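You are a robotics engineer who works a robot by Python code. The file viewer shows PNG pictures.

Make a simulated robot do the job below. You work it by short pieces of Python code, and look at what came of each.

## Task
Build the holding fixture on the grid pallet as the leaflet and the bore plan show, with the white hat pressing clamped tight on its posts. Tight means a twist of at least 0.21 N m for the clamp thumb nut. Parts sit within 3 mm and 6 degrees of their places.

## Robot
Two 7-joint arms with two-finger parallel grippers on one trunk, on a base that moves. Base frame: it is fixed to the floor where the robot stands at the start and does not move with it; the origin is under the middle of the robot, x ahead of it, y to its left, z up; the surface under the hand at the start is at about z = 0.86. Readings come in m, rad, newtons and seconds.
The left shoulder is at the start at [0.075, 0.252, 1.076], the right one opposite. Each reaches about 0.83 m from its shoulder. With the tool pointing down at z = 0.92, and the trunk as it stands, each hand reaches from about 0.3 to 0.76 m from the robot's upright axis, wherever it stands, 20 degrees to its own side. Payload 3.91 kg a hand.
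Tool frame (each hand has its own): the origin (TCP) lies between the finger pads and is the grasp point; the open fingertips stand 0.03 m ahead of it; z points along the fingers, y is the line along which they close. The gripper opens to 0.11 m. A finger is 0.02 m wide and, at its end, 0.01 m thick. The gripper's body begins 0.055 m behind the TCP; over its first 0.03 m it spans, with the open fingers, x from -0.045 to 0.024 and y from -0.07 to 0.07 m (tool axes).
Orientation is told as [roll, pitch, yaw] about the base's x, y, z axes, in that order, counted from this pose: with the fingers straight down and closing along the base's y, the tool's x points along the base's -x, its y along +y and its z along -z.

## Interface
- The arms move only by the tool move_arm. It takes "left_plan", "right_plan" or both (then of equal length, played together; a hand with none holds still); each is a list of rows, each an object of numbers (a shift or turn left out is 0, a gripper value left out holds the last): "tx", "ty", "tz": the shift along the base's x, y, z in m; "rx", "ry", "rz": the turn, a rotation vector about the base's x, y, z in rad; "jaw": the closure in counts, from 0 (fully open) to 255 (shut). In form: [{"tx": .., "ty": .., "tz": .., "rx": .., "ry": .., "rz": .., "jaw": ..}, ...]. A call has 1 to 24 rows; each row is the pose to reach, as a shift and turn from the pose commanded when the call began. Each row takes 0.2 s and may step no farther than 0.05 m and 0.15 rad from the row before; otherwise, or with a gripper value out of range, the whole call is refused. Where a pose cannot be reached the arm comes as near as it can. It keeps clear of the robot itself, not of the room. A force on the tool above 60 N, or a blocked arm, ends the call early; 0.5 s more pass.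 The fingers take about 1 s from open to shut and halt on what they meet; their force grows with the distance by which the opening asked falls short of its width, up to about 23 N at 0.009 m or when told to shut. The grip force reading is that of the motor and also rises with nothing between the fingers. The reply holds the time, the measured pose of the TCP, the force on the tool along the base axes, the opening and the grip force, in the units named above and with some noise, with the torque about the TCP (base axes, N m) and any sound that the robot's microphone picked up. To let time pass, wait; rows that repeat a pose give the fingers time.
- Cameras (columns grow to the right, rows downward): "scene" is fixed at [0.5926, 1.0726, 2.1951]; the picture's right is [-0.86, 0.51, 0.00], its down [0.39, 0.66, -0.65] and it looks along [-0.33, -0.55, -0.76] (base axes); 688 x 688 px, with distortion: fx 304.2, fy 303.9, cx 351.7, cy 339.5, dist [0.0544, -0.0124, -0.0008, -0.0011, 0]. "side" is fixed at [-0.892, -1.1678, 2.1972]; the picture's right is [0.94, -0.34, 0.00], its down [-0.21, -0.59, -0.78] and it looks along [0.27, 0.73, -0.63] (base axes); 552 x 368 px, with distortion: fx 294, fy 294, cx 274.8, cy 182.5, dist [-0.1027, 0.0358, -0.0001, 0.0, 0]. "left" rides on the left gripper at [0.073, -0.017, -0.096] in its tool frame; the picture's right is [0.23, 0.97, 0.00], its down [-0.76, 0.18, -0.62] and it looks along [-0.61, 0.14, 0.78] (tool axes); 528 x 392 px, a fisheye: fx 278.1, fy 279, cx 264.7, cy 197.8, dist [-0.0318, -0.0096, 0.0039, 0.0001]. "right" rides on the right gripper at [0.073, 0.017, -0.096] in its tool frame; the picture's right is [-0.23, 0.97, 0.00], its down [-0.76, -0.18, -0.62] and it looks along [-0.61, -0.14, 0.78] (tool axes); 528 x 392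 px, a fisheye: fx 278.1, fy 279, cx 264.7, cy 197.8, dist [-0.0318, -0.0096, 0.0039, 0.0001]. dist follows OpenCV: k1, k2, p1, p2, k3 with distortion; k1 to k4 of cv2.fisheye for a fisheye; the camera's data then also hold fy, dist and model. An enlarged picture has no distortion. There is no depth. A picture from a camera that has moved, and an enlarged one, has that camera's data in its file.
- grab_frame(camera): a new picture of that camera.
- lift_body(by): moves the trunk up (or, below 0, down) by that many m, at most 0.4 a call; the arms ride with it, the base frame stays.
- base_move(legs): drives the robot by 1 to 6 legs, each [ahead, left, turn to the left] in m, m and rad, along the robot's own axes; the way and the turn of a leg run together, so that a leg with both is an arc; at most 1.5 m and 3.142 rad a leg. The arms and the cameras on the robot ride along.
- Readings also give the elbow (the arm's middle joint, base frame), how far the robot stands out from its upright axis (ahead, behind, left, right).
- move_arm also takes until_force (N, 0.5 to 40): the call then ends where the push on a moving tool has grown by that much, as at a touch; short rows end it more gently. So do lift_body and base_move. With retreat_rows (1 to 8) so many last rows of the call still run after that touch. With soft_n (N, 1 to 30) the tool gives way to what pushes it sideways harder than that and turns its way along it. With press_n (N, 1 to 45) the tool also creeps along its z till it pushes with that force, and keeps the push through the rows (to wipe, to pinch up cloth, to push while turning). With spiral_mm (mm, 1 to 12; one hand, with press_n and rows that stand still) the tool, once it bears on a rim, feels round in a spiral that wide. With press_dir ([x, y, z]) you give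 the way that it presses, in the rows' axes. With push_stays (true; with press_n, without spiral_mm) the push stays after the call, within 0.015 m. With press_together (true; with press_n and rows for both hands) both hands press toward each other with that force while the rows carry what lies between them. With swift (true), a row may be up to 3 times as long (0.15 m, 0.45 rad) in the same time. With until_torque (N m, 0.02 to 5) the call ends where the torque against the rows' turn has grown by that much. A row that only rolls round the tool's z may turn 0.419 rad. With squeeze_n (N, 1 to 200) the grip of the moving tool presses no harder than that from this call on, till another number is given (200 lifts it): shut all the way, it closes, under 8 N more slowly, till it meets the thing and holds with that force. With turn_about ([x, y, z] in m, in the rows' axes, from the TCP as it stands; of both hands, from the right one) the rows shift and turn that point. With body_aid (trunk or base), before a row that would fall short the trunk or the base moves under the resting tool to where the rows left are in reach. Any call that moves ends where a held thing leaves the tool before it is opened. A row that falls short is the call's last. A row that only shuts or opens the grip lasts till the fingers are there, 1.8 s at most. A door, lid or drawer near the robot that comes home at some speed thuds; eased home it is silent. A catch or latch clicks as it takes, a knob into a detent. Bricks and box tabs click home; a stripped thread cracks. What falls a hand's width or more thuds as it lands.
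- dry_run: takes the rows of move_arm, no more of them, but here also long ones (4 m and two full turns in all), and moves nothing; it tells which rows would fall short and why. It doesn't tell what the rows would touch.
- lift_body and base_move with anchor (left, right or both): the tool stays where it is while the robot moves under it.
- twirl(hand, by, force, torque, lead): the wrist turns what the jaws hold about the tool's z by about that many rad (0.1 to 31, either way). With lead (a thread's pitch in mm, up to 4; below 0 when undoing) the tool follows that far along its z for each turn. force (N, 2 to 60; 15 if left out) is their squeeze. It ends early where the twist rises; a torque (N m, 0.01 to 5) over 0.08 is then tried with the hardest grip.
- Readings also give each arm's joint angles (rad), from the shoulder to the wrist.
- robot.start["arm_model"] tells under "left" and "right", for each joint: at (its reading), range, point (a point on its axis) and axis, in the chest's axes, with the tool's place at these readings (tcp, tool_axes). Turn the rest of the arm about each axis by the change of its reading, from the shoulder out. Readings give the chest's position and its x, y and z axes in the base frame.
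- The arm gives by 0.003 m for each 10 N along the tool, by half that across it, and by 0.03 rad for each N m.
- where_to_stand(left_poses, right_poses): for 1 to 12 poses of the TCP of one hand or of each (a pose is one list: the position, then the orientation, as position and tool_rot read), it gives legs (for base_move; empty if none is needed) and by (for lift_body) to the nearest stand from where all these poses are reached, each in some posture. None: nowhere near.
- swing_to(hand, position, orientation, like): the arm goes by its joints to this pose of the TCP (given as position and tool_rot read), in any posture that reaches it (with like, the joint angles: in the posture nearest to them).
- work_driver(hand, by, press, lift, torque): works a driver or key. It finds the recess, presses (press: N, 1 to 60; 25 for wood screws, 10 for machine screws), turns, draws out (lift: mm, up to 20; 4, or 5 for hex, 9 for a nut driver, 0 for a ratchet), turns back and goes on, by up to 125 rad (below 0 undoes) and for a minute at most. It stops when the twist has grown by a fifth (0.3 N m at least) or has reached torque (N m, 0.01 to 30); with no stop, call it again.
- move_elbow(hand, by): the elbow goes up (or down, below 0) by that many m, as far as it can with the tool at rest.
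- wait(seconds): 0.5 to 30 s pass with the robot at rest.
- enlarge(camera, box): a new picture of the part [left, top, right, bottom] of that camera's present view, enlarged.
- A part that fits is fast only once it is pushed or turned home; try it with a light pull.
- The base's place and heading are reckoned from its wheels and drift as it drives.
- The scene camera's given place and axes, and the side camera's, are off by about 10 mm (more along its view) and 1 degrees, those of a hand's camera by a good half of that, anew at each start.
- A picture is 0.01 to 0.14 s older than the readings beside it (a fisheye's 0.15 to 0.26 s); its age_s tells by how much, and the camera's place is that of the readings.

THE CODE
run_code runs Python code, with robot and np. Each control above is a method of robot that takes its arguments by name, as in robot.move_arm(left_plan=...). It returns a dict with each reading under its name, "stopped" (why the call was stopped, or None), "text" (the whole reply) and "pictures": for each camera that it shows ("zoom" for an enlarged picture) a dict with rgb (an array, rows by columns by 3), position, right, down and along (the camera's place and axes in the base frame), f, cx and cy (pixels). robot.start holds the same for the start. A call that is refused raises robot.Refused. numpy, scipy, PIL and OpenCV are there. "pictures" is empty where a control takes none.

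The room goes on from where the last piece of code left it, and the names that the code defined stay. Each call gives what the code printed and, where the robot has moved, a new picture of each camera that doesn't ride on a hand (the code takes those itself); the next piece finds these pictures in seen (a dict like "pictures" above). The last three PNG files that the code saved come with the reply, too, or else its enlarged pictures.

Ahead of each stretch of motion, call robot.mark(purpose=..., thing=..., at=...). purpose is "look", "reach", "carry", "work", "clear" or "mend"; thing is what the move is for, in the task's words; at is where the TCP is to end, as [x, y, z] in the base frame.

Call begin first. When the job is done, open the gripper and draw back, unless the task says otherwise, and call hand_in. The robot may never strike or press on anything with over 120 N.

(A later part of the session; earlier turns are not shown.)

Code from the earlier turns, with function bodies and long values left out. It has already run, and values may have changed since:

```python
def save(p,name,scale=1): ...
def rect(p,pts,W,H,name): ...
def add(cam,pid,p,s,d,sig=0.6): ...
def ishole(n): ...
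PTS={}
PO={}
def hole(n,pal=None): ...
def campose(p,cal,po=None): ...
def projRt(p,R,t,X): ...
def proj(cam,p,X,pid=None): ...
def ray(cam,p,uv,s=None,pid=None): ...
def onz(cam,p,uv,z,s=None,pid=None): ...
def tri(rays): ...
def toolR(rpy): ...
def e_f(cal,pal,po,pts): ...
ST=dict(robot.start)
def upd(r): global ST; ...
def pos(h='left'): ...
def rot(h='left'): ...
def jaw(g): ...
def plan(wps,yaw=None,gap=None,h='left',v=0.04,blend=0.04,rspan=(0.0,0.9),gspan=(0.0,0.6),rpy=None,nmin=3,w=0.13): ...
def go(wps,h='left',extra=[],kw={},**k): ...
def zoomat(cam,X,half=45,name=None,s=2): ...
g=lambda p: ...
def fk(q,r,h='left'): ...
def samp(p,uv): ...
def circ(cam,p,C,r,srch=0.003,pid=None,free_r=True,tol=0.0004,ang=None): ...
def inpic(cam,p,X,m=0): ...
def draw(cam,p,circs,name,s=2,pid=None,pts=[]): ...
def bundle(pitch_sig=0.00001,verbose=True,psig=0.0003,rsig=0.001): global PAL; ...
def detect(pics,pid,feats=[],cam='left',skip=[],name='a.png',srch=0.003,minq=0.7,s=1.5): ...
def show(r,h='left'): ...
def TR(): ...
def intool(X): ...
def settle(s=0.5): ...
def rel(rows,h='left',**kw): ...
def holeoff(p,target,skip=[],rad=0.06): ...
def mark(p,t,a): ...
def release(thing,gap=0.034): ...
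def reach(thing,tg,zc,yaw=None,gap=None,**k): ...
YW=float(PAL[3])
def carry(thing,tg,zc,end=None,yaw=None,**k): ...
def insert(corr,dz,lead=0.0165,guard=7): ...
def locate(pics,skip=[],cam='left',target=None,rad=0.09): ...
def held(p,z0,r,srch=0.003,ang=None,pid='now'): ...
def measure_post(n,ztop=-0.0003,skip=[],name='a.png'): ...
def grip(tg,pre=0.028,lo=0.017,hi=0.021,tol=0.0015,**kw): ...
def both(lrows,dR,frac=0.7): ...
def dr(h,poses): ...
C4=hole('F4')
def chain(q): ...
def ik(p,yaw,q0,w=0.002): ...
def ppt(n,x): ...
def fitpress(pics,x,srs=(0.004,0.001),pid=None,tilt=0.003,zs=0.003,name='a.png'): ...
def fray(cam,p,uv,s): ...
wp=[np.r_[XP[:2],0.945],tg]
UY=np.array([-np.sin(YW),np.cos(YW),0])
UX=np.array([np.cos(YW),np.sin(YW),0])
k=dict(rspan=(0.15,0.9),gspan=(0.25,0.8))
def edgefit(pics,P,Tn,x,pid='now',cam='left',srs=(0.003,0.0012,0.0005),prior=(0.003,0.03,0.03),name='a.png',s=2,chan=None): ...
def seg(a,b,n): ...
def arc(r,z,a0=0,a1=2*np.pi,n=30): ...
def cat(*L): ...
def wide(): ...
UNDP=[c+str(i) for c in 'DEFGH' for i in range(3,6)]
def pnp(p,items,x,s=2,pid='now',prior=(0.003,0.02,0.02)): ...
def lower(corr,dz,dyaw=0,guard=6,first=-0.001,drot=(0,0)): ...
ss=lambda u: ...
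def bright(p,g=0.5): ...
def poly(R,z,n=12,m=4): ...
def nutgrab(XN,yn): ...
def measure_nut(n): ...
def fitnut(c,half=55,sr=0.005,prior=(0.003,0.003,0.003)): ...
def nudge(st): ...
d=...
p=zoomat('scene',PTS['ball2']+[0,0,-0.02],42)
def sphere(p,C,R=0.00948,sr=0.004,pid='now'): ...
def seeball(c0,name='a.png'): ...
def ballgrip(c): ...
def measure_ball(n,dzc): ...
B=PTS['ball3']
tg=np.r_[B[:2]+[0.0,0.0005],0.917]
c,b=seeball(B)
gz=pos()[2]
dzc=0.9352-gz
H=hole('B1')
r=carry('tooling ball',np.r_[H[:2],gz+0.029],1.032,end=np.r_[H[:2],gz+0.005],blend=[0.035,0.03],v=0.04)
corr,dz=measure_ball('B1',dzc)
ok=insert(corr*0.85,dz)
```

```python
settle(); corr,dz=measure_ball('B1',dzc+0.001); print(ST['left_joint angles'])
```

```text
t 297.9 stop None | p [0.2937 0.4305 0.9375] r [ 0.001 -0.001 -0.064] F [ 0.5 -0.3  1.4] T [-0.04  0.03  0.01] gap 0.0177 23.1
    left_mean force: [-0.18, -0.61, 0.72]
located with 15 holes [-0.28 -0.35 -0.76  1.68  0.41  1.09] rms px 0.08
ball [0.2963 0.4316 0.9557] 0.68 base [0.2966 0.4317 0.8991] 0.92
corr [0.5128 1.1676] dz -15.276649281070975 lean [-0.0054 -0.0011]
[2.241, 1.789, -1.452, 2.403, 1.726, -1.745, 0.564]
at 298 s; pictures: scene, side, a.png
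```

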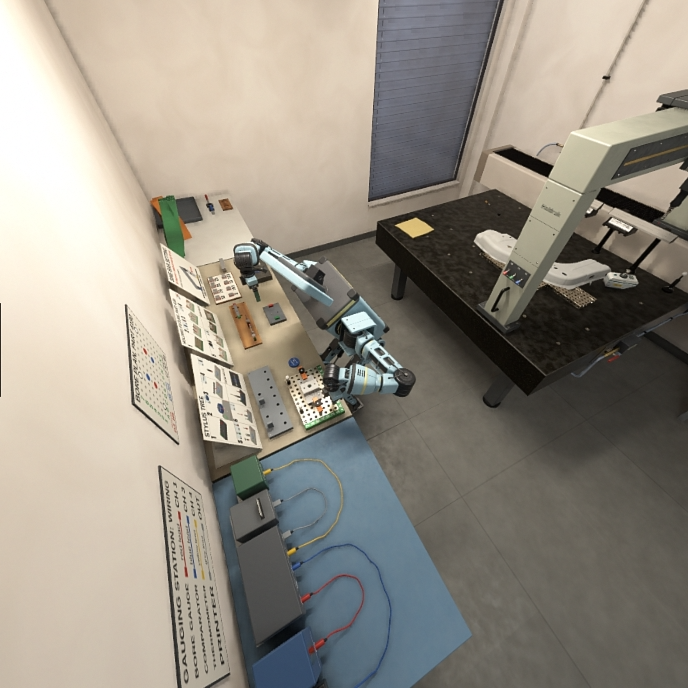

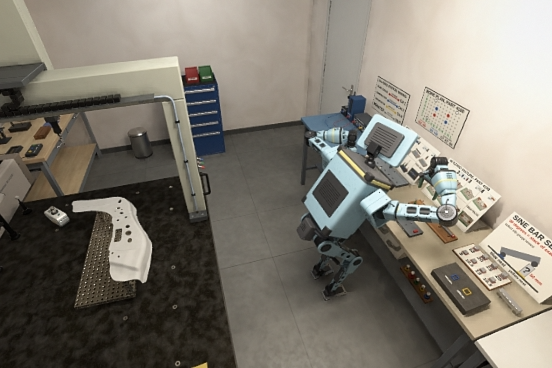

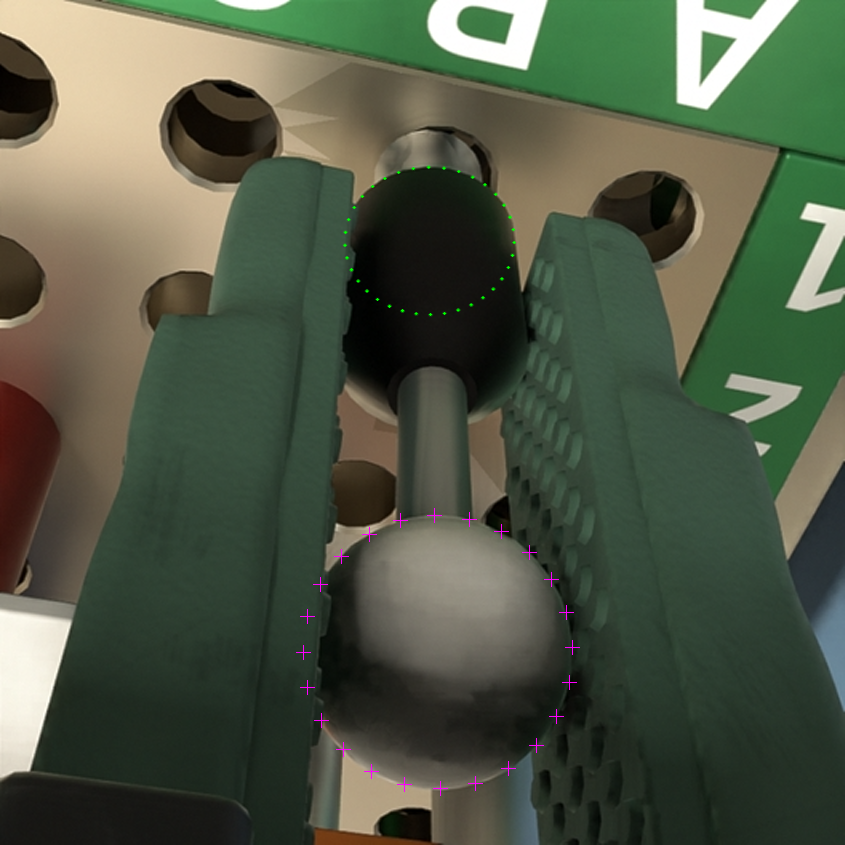

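```python
mark('mend','tooling ball',np.r_[H[:2],0.922])
end=pos()[2]+dz; b=dict(tx=0.0008,ty=0.0015)
r=rel([dict(b,tz=0.0003),dict(b,tz=-0.001),dict(b,tz=-0.004),dict(b,tz=dz+0.002),dict(b,tz=dz-0.003)],until_force=7); print('left',(pos()[2]-end)*1000)
```

```text
t 299.3 stop None | p [0.2952 0.4322 0.9203] r [-0.003  0.    -0.064] F [-2.1 -1.5  2.6] T [-0.08  0.06 -0.03] gap 0.0177 22.7
left -1.9233507189290178
at 299 s; pictures: scene, side
```

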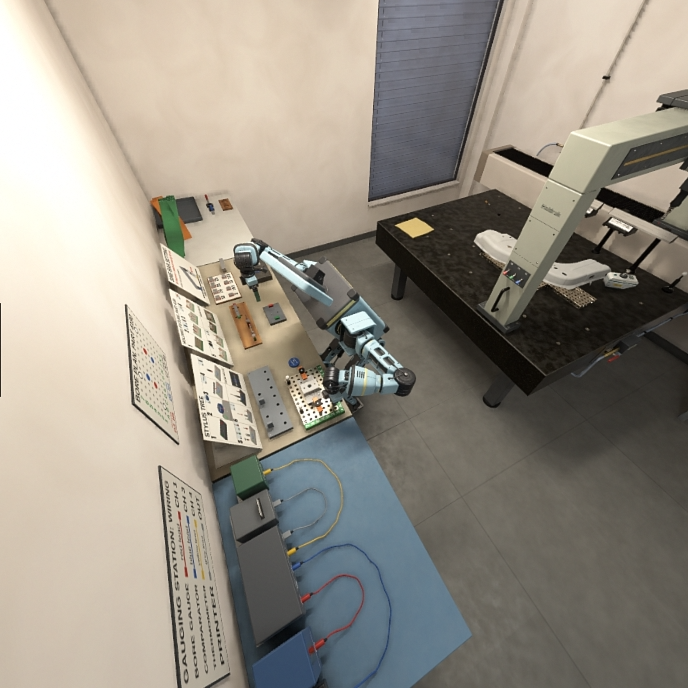

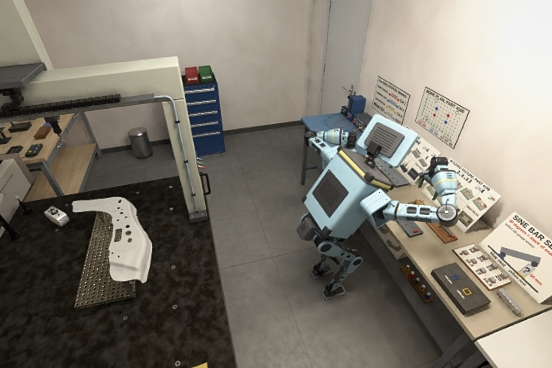

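```python
fin=np.array([0.30,0.42,1.09]); wp=[np.r_[pos()[:2],1.03],fin]; k=dict(yaw=YW,gap=0.11,gspan=(0.45,0.95),v=0.035)
d=robot.dry_run(left_plan=plan(wp,**k))['text']; print(d); assert 'every row' in d
release('tooling ball',0.04)
mark('clear','tooling ball',fin)
r=go(wp,**k); settle()
CHK=[hole(n)+[0,0,0.0566] for n in('C7','K7','B1')]+[hole(n)+[0,0,0.052] for n in('D3','H5')]+[C4+[0,0,0.068]]+[hole(n)+a*UX+b*s*UY+[0,0,0.053] for n,s in(('K4',1),('B4',-1)) for a in(-.011,.011) for b in(-.035,.042)]
WS=wide(); locate(WS,UNDP+['A4','C4','J4','L4','C7','K7','B1'])
fr=robot.grab_frame(camera='left')['pictures']['left']; draw('left',fr,[],'a.png',2.6,pid='now',pts=CHK)
V2=zoomat('scene',C4+[0,0,0.03],36)
draw('scene',V2,[],'b.png',2,pts=CHK)
p=robot.enlarge(camera='scene',box=[150,230,370,470])['pictures']['zoom']; save(p,'c.png',1.5)
```

```text
every row is in reach
t 300.4 stop None | p [0.2951 0.4321 0.9203] r [-0.001  0.    -0.064] F [-0.1  0.4  0.1] T [-0.04 -0.01  0.  ] gap 0.0397 0.0
    left_mean force: [0.02, -0.11, -0.16]
t 303.1 stop None | p [0.301  0.4198 1.0904] r [ 0.003  0.001 -0.066] F [ 0.  -0.9 -0.9] T [ 0.01 -0.02 -0.01] gap 0.1099 0.0
t 303.6 stop None | p [0.3011 0.4199 1.0902] r [ 0.001  0.    -0.066] F [-0.8 -0.1  0.4] T [-0.03  0.01  0.01] gap 0.1099 0.1
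    left_mean force: [-0.18, -0.04, 0.32]
located with 7 holes [ 0.3   0.71 -0.85  1.4   0.31  2.09] rms px 0.08
at 304 s; pictures: scene, side, a.png, b.png, c.png
```

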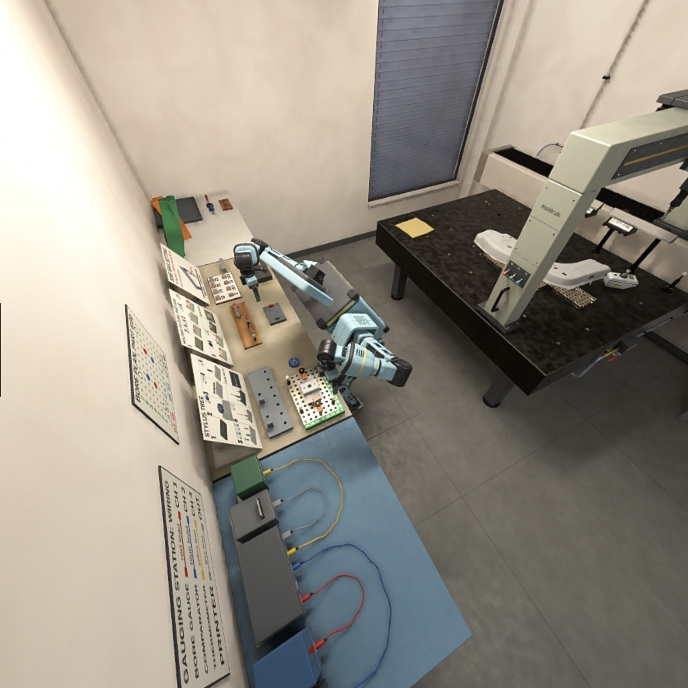

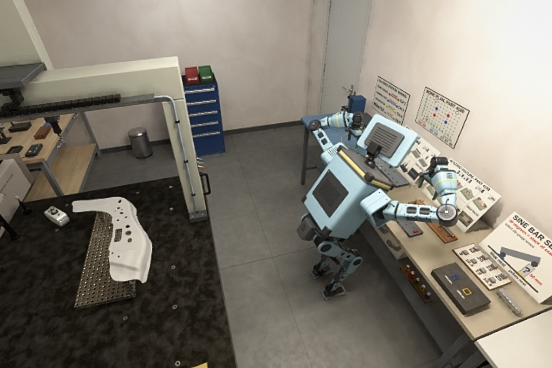

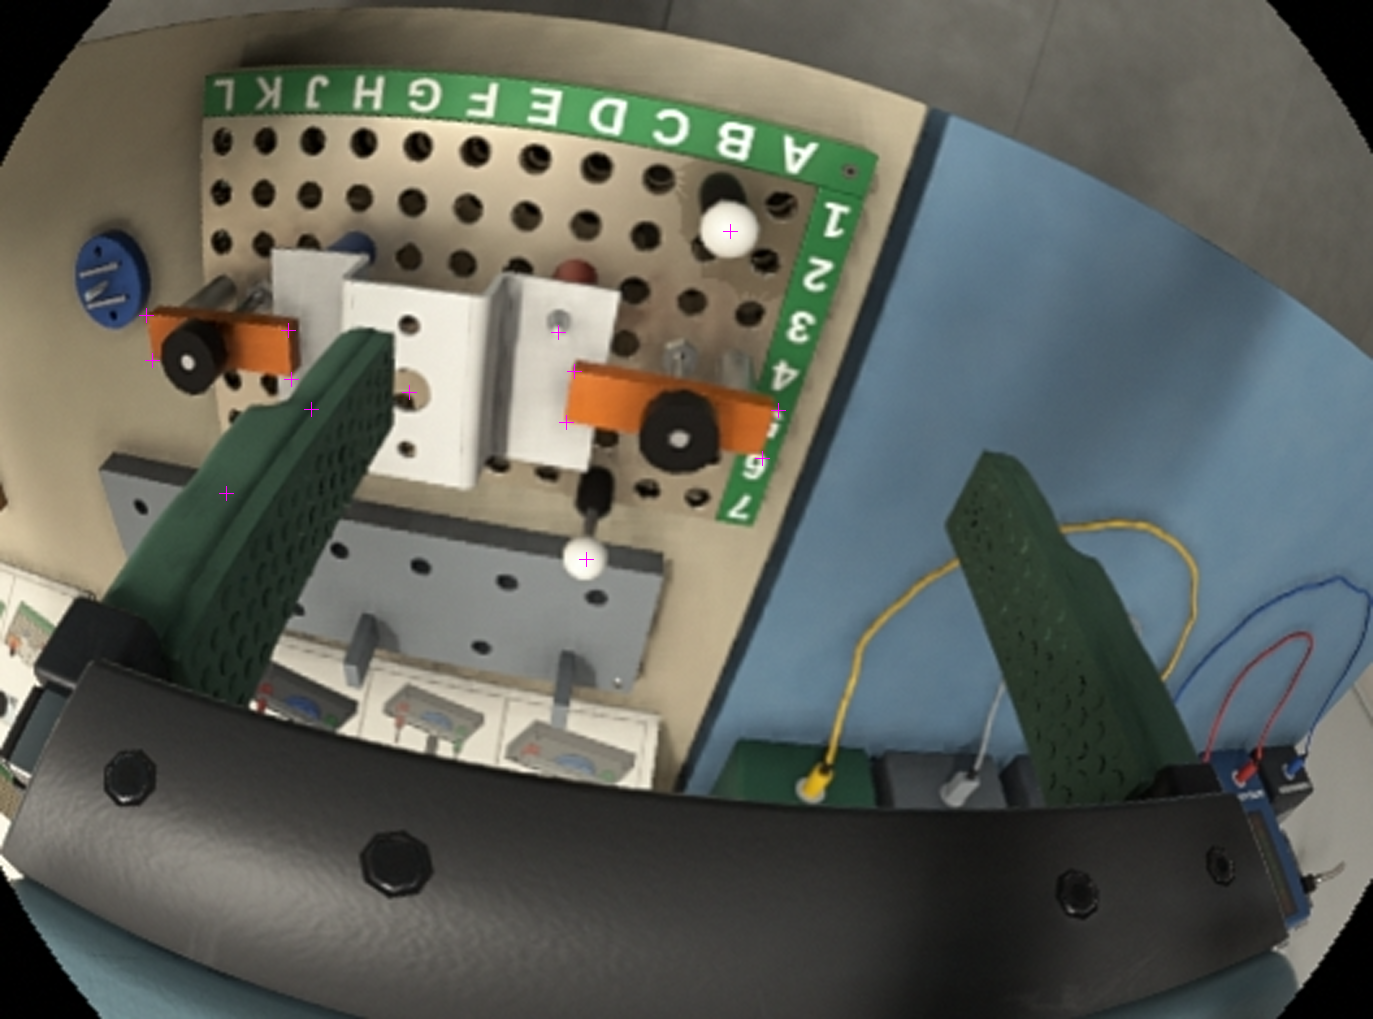

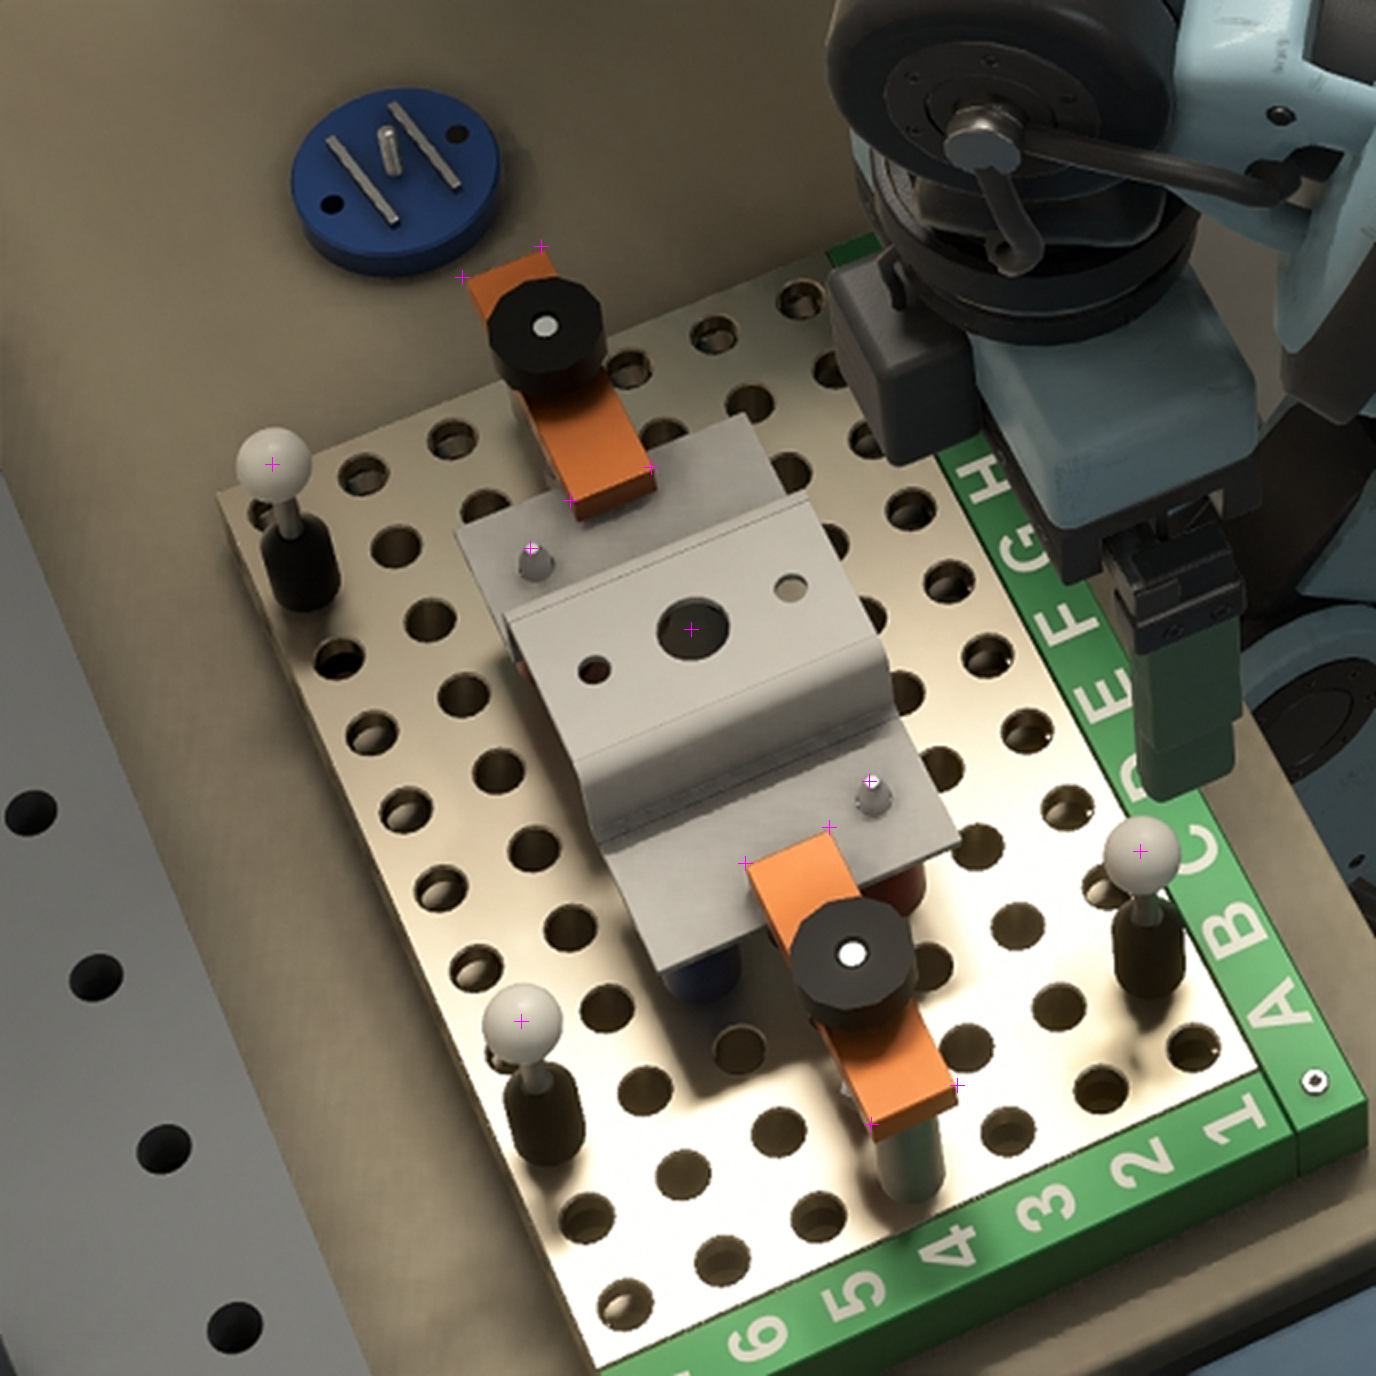

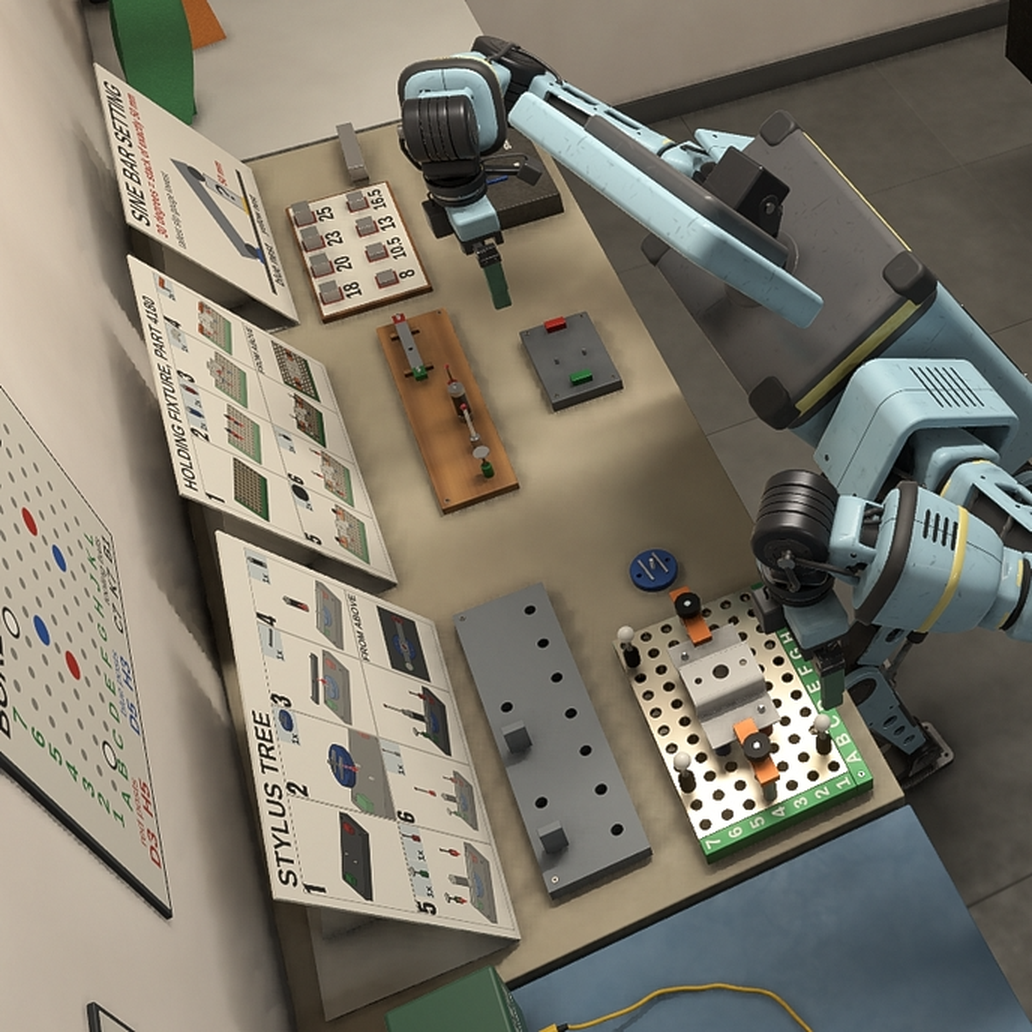

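Request:
hand_in()

```text
Handed in.
```

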